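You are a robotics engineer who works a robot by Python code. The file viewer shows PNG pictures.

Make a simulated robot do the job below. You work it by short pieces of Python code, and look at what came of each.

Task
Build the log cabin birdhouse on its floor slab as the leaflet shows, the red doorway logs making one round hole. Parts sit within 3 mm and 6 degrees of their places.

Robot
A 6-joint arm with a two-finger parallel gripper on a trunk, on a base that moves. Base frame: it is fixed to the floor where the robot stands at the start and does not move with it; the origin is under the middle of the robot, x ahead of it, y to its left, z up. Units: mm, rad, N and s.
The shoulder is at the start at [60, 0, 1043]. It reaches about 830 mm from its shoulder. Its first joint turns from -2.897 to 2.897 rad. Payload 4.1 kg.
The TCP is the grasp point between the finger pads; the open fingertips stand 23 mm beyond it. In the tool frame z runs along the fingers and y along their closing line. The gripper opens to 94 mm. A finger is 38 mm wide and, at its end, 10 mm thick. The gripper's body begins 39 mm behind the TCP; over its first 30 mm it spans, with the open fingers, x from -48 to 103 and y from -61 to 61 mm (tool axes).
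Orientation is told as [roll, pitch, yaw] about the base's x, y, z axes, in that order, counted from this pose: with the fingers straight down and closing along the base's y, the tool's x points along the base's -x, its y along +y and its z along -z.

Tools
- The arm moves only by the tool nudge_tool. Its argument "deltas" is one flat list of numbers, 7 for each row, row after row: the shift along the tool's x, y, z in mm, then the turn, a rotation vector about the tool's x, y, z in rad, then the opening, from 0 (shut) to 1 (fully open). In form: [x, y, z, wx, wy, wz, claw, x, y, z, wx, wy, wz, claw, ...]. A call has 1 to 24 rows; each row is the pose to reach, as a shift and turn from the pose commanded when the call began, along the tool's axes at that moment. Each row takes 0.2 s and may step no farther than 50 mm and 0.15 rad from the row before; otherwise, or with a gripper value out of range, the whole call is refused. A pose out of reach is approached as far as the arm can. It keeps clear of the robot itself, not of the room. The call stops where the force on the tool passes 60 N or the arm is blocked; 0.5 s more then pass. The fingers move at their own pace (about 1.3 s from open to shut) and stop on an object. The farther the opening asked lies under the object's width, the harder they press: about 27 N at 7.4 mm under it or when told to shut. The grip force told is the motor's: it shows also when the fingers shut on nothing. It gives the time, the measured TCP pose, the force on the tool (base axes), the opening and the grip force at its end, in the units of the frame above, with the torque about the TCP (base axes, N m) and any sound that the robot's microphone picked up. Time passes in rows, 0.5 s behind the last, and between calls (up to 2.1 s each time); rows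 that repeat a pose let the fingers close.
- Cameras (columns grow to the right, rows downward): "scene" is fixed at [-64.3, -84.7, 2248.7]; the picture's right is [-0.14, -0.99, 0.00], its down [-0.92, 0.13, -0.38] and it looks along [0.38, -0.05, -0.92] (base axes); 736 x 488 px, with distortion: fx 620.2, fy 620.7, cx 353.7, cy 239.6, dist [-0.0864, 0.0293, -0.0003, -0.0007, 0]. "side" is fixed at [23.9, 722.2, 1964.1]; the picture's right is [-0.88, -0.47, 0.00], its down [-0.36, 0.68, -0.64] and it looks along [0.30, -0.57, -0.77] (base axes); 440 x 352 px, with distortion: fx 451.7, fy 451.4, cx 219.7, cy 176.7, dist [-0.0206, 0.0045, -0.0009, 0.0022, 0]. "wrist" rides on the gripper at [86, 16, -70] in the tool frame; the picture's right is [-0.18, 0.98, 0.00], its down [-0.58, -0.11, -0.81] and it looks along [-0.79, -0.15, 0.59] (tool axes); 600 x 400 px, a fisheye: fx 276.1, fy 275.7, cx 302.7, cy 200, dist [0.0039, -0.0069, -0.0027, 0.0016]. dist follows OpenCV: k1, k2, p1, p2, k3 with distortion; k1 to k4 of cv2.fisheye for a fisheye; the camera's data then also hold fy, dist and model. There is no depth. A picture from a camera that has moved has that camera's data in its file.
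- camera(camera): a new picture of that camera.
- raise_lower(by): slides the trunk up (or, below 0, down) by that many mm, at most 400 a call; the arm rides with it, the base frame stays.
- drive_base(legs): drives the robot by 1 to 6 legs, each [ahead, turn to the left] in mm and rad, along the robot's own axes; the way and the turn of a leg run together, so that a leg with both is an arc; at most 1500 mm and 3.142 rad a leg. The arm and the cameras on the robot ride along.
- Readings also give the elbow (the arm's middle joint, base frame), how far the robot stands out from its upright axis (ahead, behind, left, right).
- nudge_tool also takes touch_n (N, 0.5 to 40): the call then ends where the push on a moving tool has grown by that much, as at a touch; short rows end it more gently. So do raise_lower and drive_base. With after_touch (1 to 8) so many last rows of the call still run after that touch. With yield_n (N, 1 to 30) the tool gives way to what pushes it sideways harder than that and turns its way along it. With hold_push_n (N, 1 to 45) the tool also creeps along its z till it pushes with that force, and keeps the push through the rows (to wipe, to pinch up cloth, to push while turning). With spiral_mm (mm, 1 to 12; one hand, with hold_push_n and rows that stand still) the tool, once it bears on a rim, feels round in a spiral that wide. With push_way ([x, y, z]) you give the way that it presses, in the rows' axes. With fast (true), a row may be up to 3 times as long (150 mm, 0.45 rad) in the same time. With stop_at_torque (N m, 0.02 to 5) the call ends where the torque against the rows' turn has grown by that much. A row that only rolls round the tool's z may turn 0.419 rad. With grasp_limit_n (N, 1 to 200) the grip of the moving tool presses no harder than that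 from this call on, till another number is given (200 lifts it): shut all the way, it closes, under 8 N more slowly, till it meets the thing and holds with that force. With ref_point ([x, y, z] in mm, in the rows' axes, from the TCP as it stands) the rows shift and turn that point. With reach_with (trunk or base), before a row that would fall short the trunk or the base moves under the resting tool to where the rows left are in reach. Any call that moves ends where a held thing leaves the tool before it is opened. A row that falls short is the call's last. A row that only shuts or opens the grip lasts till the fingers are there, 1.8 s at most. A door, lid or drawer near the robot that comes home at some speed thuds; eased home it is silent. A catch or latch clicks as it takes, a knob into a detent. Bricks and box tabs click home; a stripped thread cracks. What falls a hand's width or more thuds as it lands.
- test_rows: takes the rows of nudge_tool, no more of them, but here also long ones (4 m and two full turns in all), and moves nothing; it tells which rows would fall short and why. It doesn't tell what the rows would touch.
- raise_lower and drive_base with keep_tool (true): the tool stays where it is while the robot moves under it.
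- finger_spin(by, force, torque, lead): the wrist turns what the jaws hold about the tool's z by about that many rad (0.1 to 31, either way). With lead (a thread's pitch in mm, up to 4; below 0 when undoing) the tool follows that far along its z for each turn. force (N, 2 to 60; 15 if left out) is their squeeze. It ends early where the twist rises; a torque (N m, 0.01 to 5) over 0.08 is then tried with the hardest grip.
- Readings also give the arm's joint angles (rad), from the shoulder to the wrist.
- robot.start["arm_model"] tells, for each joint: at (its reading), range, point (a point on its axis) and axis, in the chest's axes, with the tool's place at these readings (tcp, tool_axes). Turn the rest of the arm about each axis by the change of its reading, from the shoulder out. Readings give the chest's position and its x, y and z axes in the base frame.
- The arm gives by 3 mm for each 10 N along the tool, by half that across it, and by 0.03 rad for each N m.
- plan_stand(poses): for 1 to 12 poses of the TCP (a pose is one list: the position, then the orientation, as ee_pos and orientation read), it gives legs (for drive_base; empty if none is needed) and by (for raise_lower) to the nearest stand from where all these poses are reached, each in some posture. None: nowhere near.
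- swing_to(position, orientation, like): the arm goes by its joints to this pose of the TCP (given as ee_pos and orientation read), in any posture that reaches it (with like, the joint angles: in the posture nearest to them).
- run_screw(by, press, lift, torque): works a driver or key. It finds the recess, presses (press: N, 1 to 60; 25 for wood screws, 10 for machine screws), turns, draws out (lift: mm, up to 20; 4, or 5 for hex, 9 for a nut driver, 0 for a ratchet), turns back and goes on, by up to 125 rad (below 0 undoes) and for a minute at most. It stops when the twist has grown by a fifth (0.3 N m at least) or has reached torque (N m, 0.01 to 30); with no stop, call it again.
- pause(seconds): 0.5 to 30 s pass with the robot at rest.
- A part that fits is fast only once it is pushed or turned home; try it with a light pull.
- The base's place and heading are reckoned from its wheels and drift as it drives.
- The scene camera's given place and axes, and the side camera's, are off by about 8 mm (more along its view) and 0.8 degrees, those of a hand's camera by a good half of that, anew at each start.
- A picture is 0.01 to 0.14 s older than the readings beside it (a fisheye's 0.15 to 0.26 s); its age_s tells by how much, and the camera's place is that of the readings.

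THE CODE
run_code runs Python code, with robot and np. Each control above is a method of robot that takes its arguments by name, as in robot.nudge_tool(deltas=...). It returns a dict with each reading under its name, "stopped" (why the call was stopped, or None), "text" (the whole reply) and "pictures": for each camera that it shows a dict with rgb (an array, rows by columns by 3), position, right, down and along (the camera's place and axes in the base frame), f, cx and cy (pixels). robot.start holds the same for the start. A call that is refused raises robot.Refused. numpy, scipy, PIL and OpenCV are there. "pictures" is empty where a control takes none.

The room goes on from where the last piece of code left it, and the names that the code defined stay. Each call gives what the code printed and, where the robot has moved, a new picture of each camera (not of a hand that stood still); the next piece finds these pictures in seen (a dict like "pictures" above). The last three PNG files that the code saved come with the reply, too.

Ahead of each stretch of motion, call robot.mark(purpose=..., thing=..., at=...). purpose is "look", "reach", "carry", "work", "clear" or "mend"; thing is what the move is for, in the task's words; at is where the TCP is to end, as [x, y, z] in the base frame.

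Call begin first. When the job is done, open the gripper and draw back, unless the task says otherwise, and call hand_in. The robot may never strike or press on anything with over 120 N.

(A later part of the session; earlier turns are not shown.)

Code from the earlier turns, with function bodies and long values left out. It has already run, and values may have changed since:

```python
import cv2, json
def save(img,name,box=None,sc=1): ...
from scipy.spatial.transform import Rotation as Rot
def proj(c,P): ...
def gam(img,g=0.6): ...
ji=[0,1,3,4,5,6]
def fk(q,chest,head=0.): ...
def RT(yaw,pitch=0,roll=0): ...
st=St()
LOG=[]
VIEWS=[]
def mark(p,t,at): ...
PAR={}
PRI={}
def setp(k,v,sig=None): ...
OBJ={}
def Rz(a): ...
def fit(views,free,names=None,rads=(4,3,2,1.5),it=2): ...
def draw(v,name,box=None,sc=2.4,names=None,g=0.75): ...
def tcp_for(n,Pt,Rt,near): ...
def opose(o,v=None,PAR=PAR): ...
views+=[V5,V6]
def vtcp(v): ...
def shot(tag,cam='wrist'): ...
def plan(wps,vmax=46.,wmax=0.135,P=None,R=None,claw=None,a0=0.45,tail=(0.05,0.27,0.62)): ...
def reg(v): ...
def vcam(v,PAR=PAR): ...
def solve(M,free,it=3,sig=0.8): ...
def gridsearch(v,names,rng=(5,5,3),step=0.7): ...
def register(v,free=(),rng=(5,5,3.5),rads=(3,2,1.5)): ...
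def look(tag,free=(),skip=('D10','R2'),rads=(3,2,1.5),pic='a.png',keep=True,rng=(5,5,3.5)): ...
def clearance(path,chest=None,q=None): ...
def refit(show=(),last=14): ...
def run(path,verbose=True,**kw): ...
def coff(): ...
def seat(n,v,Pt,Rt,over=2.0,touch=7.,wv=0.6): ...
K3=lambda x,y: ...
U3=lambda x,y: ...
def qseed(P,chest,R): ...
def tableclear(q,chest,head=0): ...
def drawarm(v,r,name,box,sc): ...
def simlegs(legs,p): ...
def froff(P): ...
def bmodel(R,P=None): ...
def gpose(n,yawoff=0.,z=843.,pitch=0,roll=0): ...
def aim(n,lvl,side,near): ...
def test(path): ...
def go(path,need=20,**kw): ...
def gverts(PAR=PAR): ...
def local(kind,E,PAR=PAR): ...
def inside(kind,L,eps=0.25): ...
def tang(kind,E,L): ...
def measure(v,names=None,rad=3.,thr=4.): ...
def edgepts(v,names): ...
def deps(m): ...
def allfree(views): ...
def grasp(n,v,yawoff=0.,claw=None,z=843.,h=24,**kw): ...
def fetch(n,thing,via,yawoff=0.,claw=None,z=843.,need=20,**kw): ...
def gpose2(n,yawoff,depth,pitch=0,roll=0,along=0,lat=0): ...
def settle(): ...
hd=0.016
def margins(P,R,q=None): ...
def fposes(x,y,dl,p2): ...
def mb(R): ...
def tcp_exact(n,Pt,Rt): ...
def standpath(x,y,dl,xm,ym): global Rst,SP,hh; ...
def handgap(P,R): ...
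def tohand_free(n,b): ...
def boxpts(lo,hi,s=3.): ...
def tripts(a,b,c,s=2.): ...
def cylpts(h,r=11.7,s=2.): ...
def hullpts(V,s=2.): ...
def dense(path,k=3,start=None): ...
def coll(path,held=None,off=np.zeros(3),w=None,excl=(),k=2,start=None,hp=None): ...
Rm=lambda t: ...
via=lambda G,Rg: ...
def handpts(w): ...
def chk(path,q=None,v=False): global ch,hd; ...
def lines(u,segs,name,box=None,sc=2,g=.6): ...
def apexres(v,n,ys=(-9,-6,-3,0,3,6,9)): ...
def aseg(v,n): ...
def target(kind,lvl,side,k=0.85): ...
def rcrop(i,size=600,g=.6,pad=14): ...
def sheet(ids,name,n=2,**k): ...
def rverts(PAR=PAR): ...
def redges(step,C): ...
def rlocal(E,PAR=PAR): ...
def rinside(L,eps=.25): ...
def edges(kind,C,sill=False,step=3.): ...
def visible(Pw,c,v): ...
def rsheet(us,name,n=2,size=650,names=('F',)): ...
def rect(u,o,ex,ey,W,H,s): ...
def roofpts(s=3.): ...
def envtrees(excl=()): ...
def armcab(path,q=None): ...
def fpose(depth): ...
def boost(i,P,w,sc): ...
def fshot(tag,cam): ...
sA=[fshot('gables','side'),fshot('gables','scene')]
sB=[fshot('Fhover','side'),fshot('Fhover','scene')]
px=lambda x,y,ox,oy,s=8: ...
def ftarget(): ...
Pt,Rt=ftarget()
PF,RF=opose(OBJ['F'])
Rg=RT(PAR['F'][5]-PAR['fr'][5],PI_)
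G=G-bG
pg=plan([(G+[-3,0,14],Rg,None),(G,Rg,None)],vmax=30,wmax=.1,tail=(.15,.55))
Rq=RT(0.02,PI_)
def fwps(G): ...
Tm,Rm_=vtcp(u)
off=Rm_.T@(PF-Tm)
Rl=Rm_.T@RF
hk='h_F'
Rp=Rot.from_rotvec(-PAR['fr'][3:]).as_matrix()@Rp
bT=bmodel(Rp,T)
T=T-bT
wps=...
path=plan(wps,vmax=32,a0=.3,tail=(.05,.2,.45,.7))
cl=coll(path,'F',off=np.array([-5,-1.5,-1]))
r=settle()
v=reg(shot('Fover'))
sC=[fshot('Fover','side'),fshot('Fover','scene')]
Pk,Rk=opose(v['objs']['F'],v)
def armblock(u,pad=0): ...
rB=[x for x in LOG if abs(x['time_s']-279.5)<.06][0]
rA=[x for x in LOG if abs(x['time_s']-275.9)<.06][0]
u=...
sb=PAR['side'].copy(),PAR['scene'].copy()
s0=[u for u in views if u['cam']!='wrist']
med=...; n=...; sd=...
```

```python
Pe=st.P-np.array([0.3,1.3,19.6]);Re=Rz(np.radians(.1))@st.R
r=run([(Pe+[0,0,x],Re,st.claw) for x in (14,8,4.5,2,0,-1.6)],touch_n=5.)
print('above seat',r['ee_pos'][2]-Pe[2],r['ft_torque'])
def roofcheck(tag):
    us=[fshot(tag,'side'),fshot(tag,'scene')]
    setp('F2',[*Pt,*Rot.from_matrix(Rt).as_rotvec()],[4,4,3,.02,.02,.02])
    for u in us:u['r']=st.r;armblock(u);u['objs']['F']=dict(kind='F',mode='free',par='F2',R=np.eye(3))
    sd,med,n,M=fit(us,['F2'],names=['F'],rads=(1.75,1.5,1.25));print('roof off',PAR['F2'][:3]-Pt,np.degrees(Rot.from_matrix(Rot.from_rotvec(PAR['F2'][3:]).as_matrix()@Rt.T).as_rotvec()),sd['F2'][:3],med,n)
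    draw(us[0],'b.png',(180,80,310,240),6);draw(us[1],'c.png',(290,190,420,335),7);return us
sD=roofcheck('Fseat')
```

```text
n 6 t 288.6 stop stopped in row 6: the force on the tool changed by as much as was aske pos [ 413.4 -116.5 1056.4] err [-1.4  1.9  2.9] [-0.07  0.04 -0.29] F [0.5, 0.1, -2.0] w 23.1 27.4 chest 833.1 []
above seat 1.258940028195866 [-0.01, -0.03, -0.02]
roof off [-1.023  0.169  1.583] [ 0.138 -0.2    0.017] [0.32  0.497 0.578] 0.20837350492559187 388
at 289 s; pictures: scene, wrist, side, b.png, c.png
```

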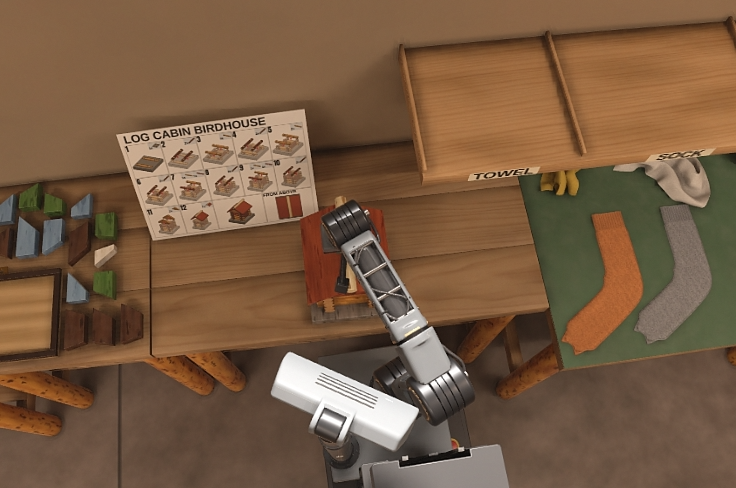

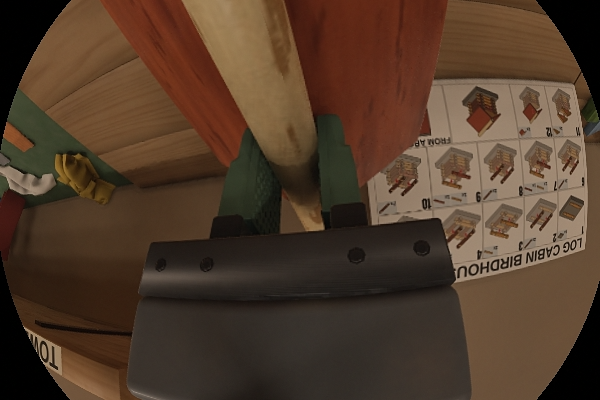

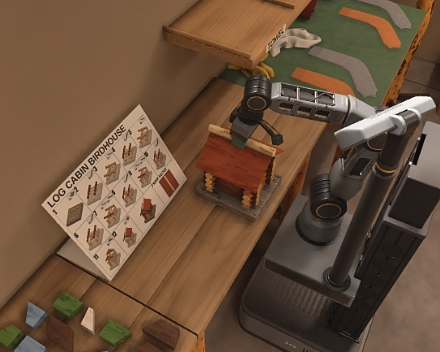

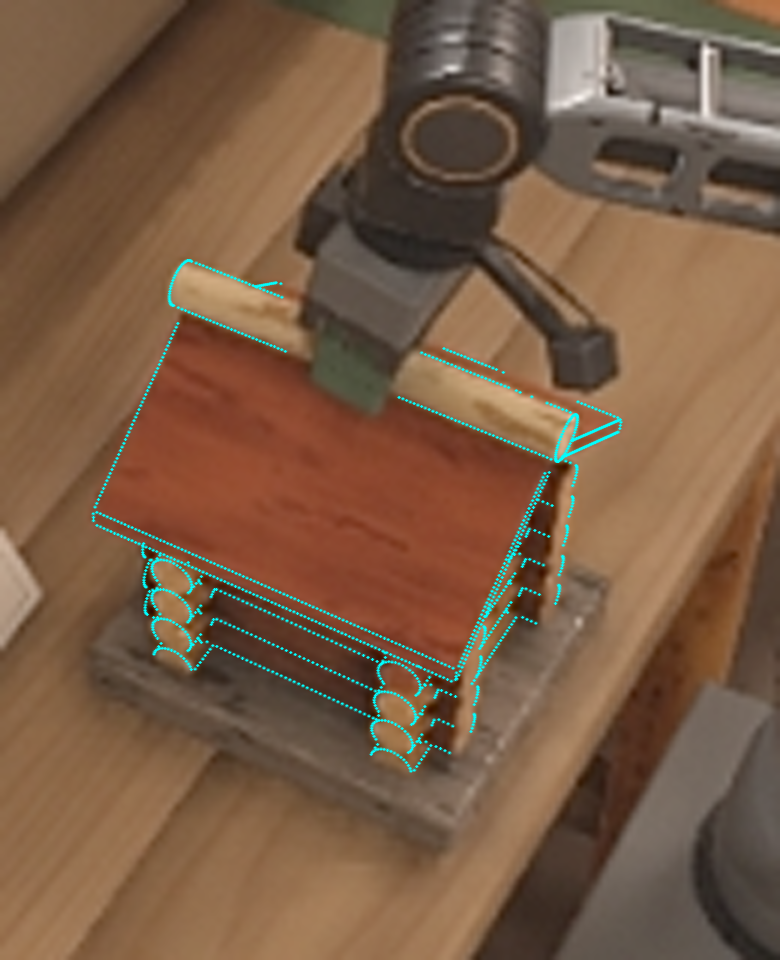

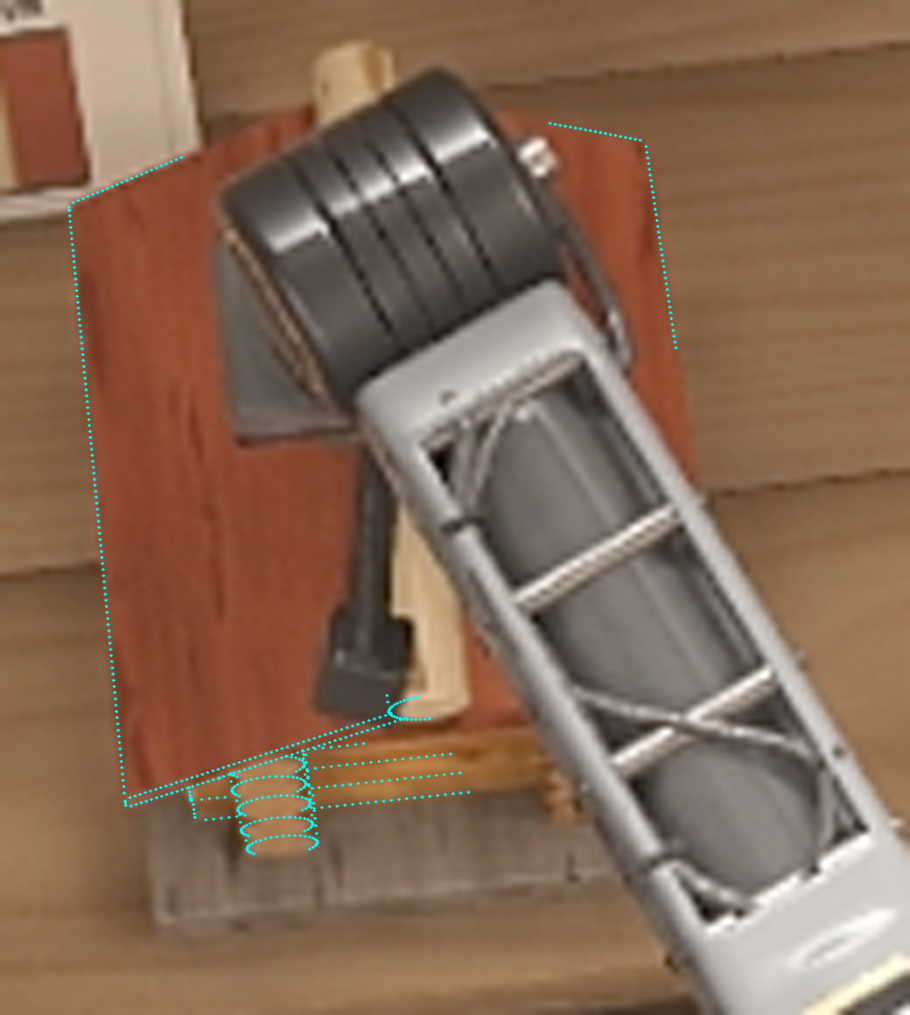

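```python
print(st.P,Pe)
r=run([(Pe+[0.7,0,0.2],Re,0.0),(Pe+[0.7,0,-1.2],Re,0.0)])
print(r['ft_torque'])
sD=roofcheck('Fseat2')
```

```text
[ 414.823 -118.423 1056.4  ] [ 414.823 -118.423 1055.141]
n 2 t 289.0 stop None pos [ 414.6 -116.4 1056.2] err [-0.9  2.   2.3] [-0.18  0.05 -0.31] F [-0.3, 0.6, 1.2] w 23.1 27.3 chest 833.2 []
[-0.07, 0.0, -0.02]
roof off [-0.282  0.128  1.235] [ 0.167 -0.149  0.026] [0.321 0.494 0.574] 0.21227879861207333 388
at 289 s; pictures: scene, wrist, side, b.png, c.png
```

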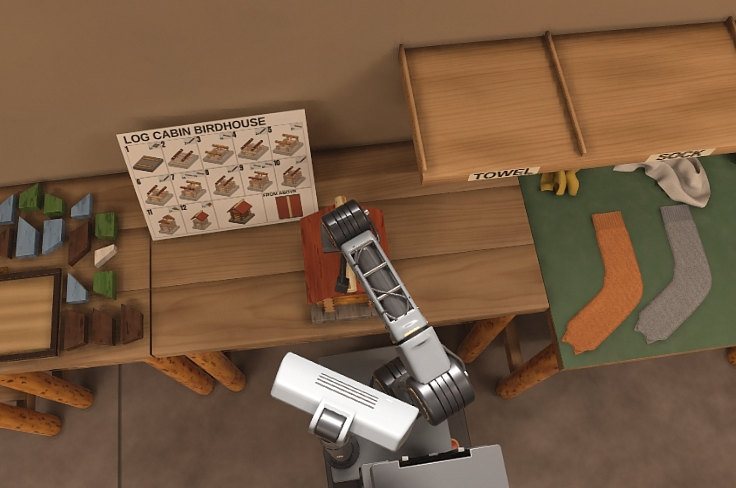

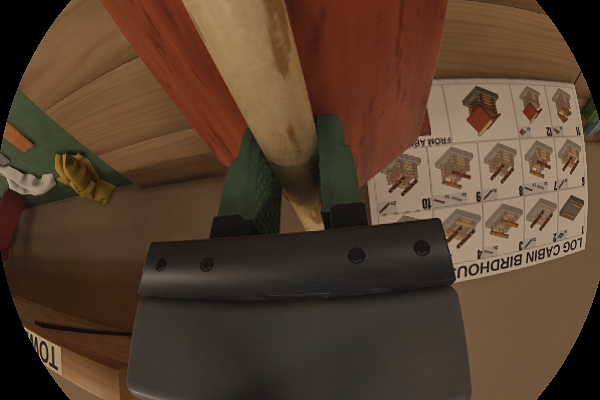

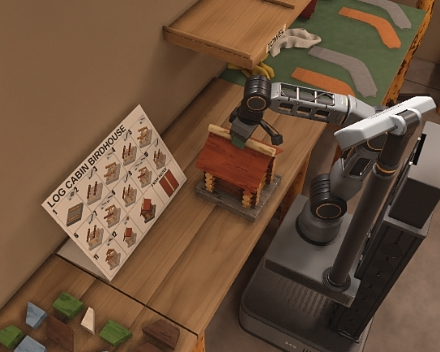

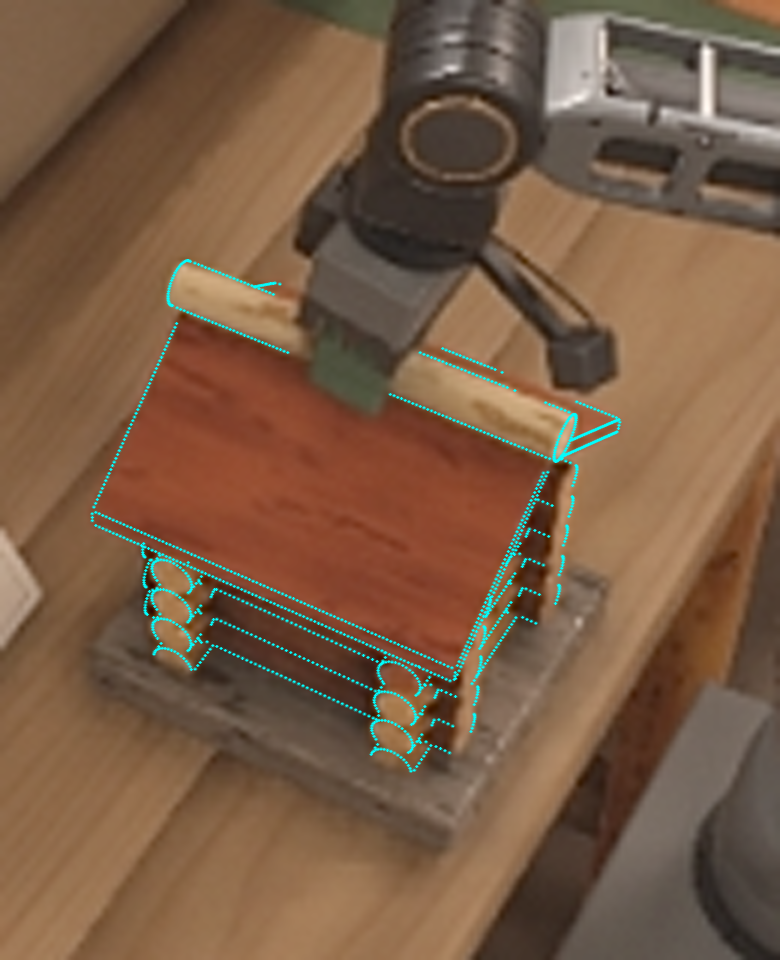

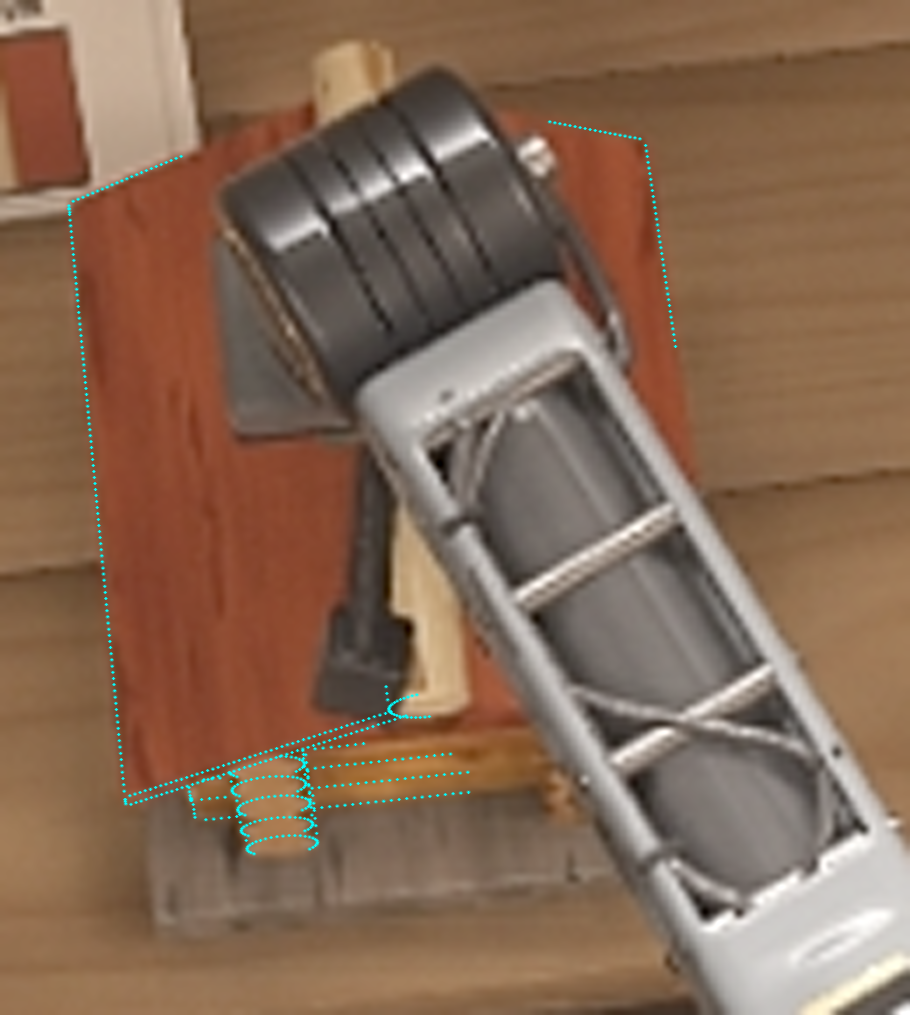

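```python
OBJ['F']=dict(kind='F',mode='free',par='F2',R=np.eye(3))
E1=st.P-st.R[:,2]*46;E=np.array([385,35,1075.]);RE_=RT(-1.25,0)
path=[(st.P,st.R,.45)]+plan([(st.P-st.R[:,2]*22,st.R,.45),(E1+[0,6,4],st.R,.6),([398,-45,1100],RT(-.55,-.15),1.0),(E,RE_,None)],claw=.45,vmax=40,a0=.4)
print(len(path));chk(path);print(coll(path));print(armcab(path))
mark('clear','roof',E)
r=go(path);settle()
v=look('final',['F2'],skip=(),pic=None);print('roof off',PAR['F2'][:3]-Pt)
draw(v,'a.png',(100,0,520,280),3)
```

```text
15
     x   416   412   408   404   402   400   399   397   394   392   390   387   386   385   385
     y  -118  -118  -115  -102   -86   -68   -51   -35   -20    -6     8    22    31    34    35
     z  1054  1069  1098  1103  1102  1101  1100  1099  1096  1092  1087  1081  1077  1075  1075
     e     0     0     0     0     0     0     0     0     0     0     0     0     0     0     0
    jl    46    42    33    28    27    24    22    20    19    19    19    21    22    23    23
   elb    39    40    47    55    65    77    88    97   104   110   115   120   122   123   123
 shelf   129   129   133   148   164   182   199   209   214   219   223   226   228   229   229
   tab    70    70    70    70    70    70    70    70    70    70    70    70    70    70    70
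F:8 F:8 F:8 F:8 F:18 F:27 F:36 F:33 F:28 F:24 F:23 F:23 F:25 F:28 F:30 F:33 F:37 - - - - - - - - - - - - -
G2:63 G2:76 slab:93 slab:93 slab:93 slab:93 slab:93 slab:93 slab:93 slab:93 slab:92 slab:92 slab:92 slab:92 slab:92
n 15 t 292.9 stop None pos [ 384.2   37.1 1074.9] err [-0.8  2.1 -0.1] [-0.35 -0.23 -0.29] F [-0.3, 0.5, 0.0] w 94.1 0.1 chest 833.2 []
final med 0.37 n 452 score 0.51/0.34 vis-cmd [-4.3  1.8 -0.8] rot [-0.16 -0.43  0.23] {'F2': [414.948, -119.12, 1041.552, 0.021, 0.001, -0.009]}
roof off [1.605 0.691 1.187]
at 293 s; pictures: scene, wrist, side, a.png
```

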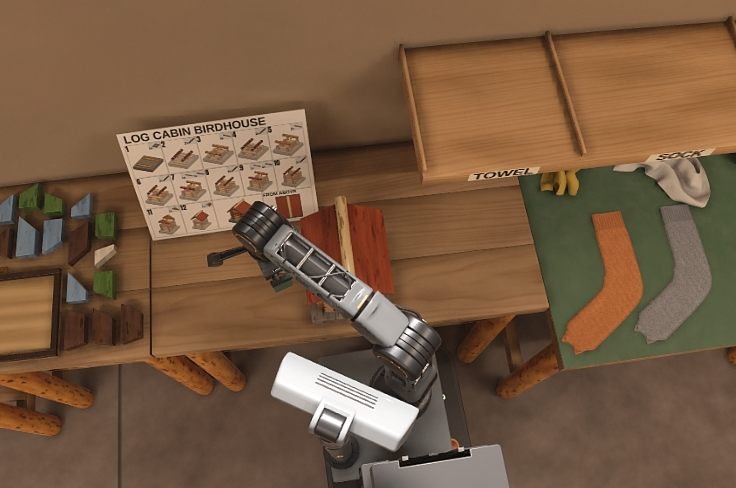

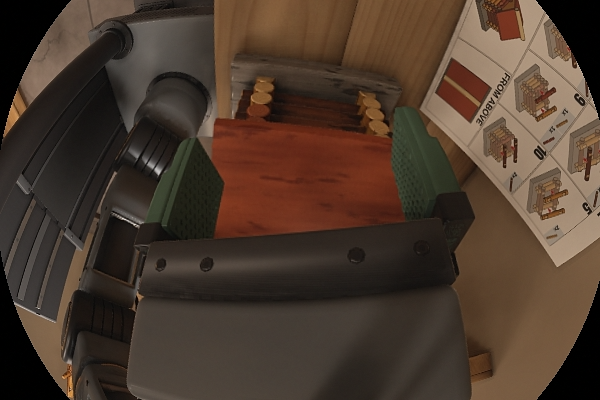

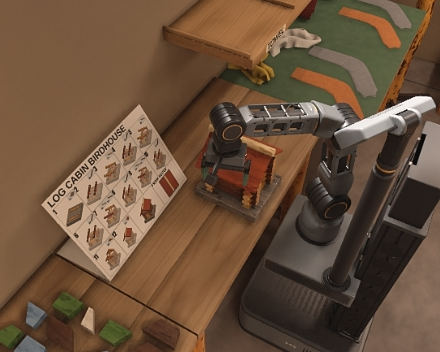

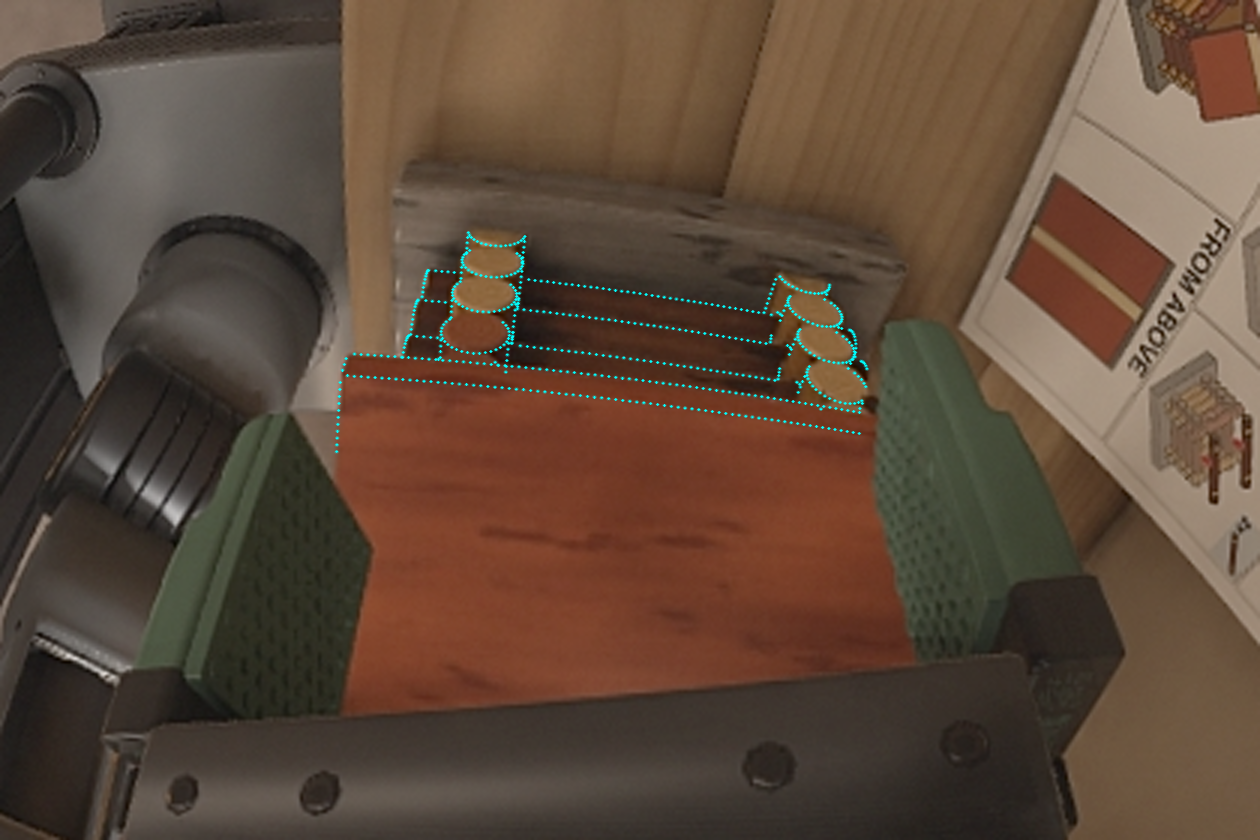

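```python
us=[fshot('final','side'),fshot('final','scene')]
for u in us:u['r']=st.r;armblock(u)
setp('F2',[*Pt,*Rot.from_matrix(Rt).as_rotvec()],[4,4,3,.02,.02,.02])
def rep(t): 
    Pn=PAR['slab'][:3]+[0,0,10*PAR['shape'][7]+PAR['gshape'][3]+PAR['rshape'][3]]
    print(t,'roof vs nominal',(PAR['F2'][:3]-Pn).round(2),np.degrees(Rot.from_matrix(Rot.from_rotvec(PAR['F2'][3:]).as_matrix()@Rz(PAR['slab'][3]).T).as_rotvec()).round(2),sd['F2'][:3].round(2),round(med,2),n)
sd,med,n,M=fit(us,['F2'],names=['F'],rads=(1.75,1.5,1.25));rep('fixed')
sd,med,n,M=fit(us+[v],['F2',v['par']],rads=(1.75,1.5,1.25));rep('all')
for k,o in OBJ.items():
    if o['mode']=='cab': p=PAR[o['par']];print(k,o['lvl'],o['side'],'off %.1f mm  turn %.1f deg'%(np.linalg.norm(p[:3]),np.degrees(np.linalg.norm(p[3:]))))
draw(us[1],'c.png',(290,185,420,335),6);save(gam(v['rgb'])[40:160,200:420],'a.png',sc=5)
im0=VIEWS[5]['rgb'];im1=us[1]['rgb'];save(np.vstack([im0[90:400],im1[90:400]]),'b.png',sc=1.6)
```

```text
fixed roof vs nominal [-0.36  0.77  1.17] [-0.05 -0.39  0.57] [0.44 0.24 0.64] 0.18 341
all roof vs nominal [0.28 0.65 0.32] [-0.03 -0.24  0.64] [0.29 0.23 0.37] 0.27 933
D1 7 1 off 0.1 mm  turn 0.1 deg
D2 5 1 off 0.6 mm  turn 0.0 deg
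D3 5 -1 off 0.5 mm  turn 0.0 deg
D4 3 1 off 0.3 mm  turn 0.0 deg
D5 3 -1 off 0.2 mm  turn 0.1 deg
D6 1 1 off 1.1 mm  turn 0.0 deg
D7 1 -1 off 0.8 mm  turn 0.1 deg
D8 7 -1 off 0.6 mm  turn 0.0 deg
D9 9 1 off 0.7 mm  turn 0.3 deg
D10 9 -1 off 1.0 mm  turn 0.4 deg
L1 2 -1 off 0.6 mm  turn 0.1 deg
L2 4 1 off 0.2 mm  turn 0.1 deg
L3 4 -1 off 0.7 mm  turn 0.0 deg
L4 6 1 off 0.3 mm  turn 0.3 deg
L5 8 1 off 0.7 mm  turn 0.1 deg
L0 2 1 off 0.5 mm  turn 0.0 deg
R1 8 -1 off 0.9 mm  turn 0.2 deg
R2 6 -1 off 0.2 mm  turn 0.1 deg
Traceback (most recent call last):
  File "code142", line 10, in <module>
    if o['mode']=='cab': p=PAR[o['par']];print(k,o['lvl'],o['side'],'off %.1f mm  turn %.1f deg'%(np.linalg.norm(p[:3]),np.degrees(np.linalg.norm(p[3:]))))
                           ~~~^^^^^^^^^^
KeyError: None
at 293 s; pictures: none, as the robot has not moved
```

```python
for k in('G1','G2'): p=PAR['c_'+k];print(k,'off %.1f mm turn %.1f deg'%(np.linalg.norm(p[:3]),np.degrees(np.linalg.norm(p[3:]))))
print([k for k,o in OBJ.items() if o['mode'] not in('cab','free')])
draw(us[1],'c.png',(290,185,420,335),6);save(gam(v['rgb'])[40:160,200:420],'a.png',sc=5)
im0=VIEWS[5]['rgb'];im1=us[1]['rgb'];save(np.vstack([im0[90:400],im1[90:400]]),'b.png',sc=1.6)
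```

```text
G1 off 1.4 mm turn 0.4 deg
G2 off 0.3 mm turn 0.2 deg
[]
at 293 s; pictures: c.png, a.png, b.png
```

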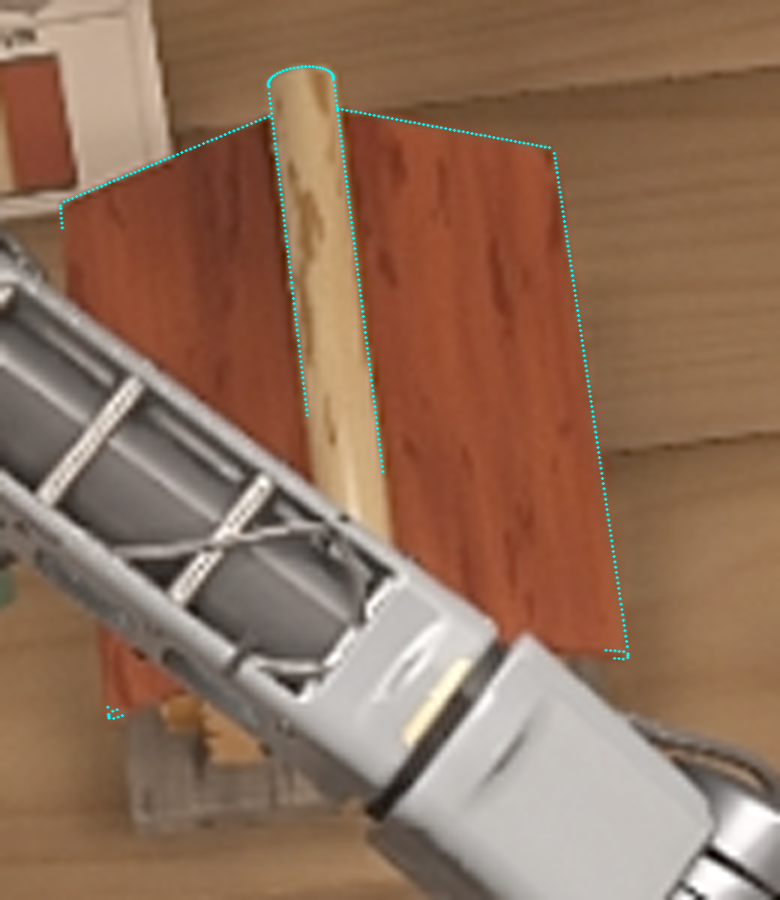

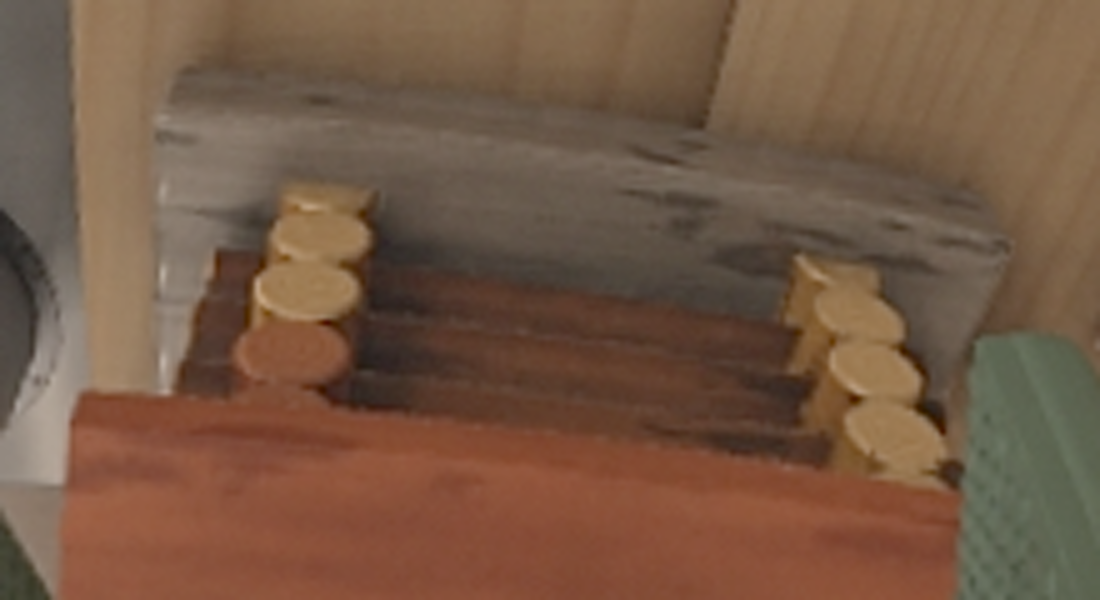

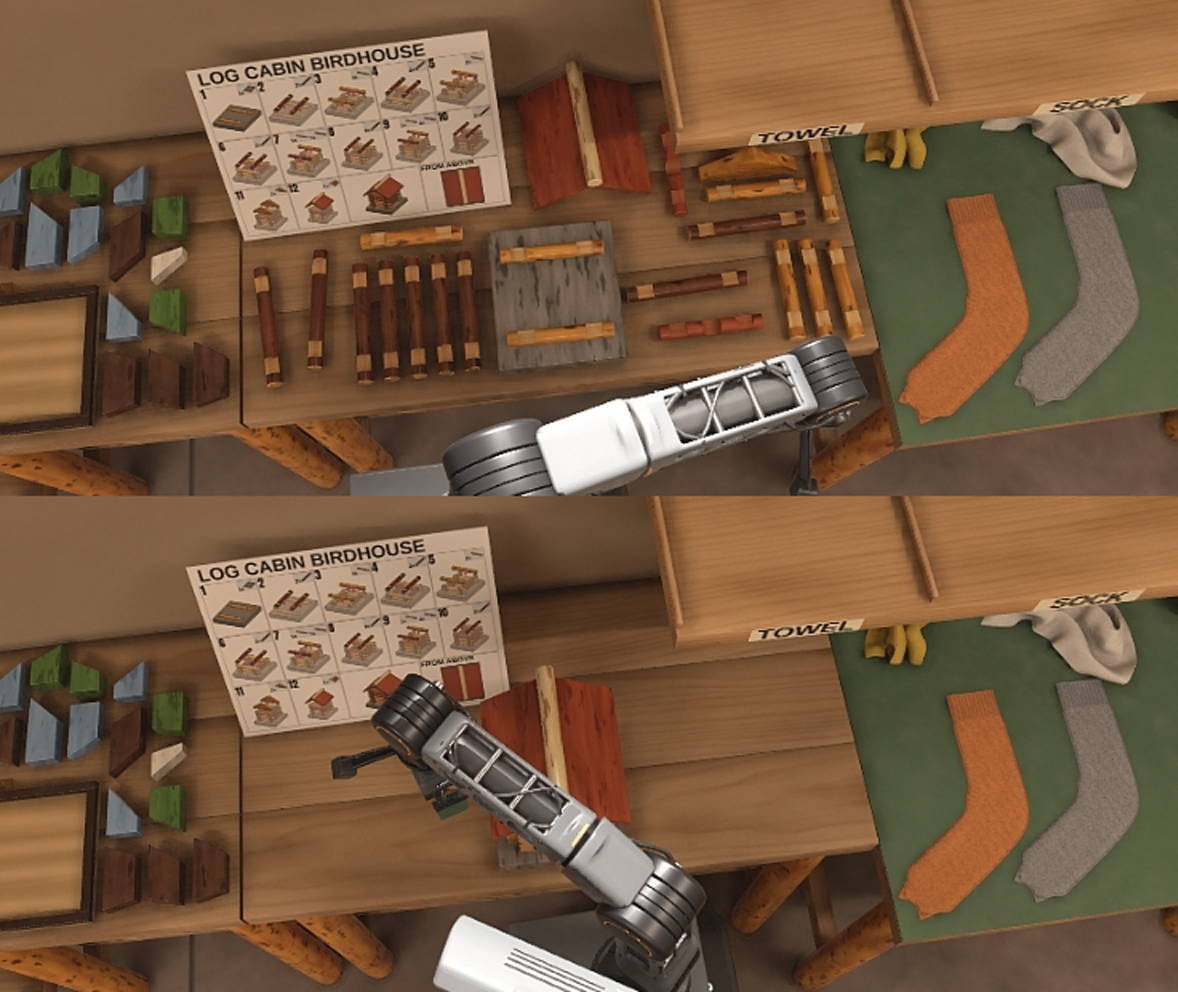

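Request:
hand_in()

```text
Handed in.
```

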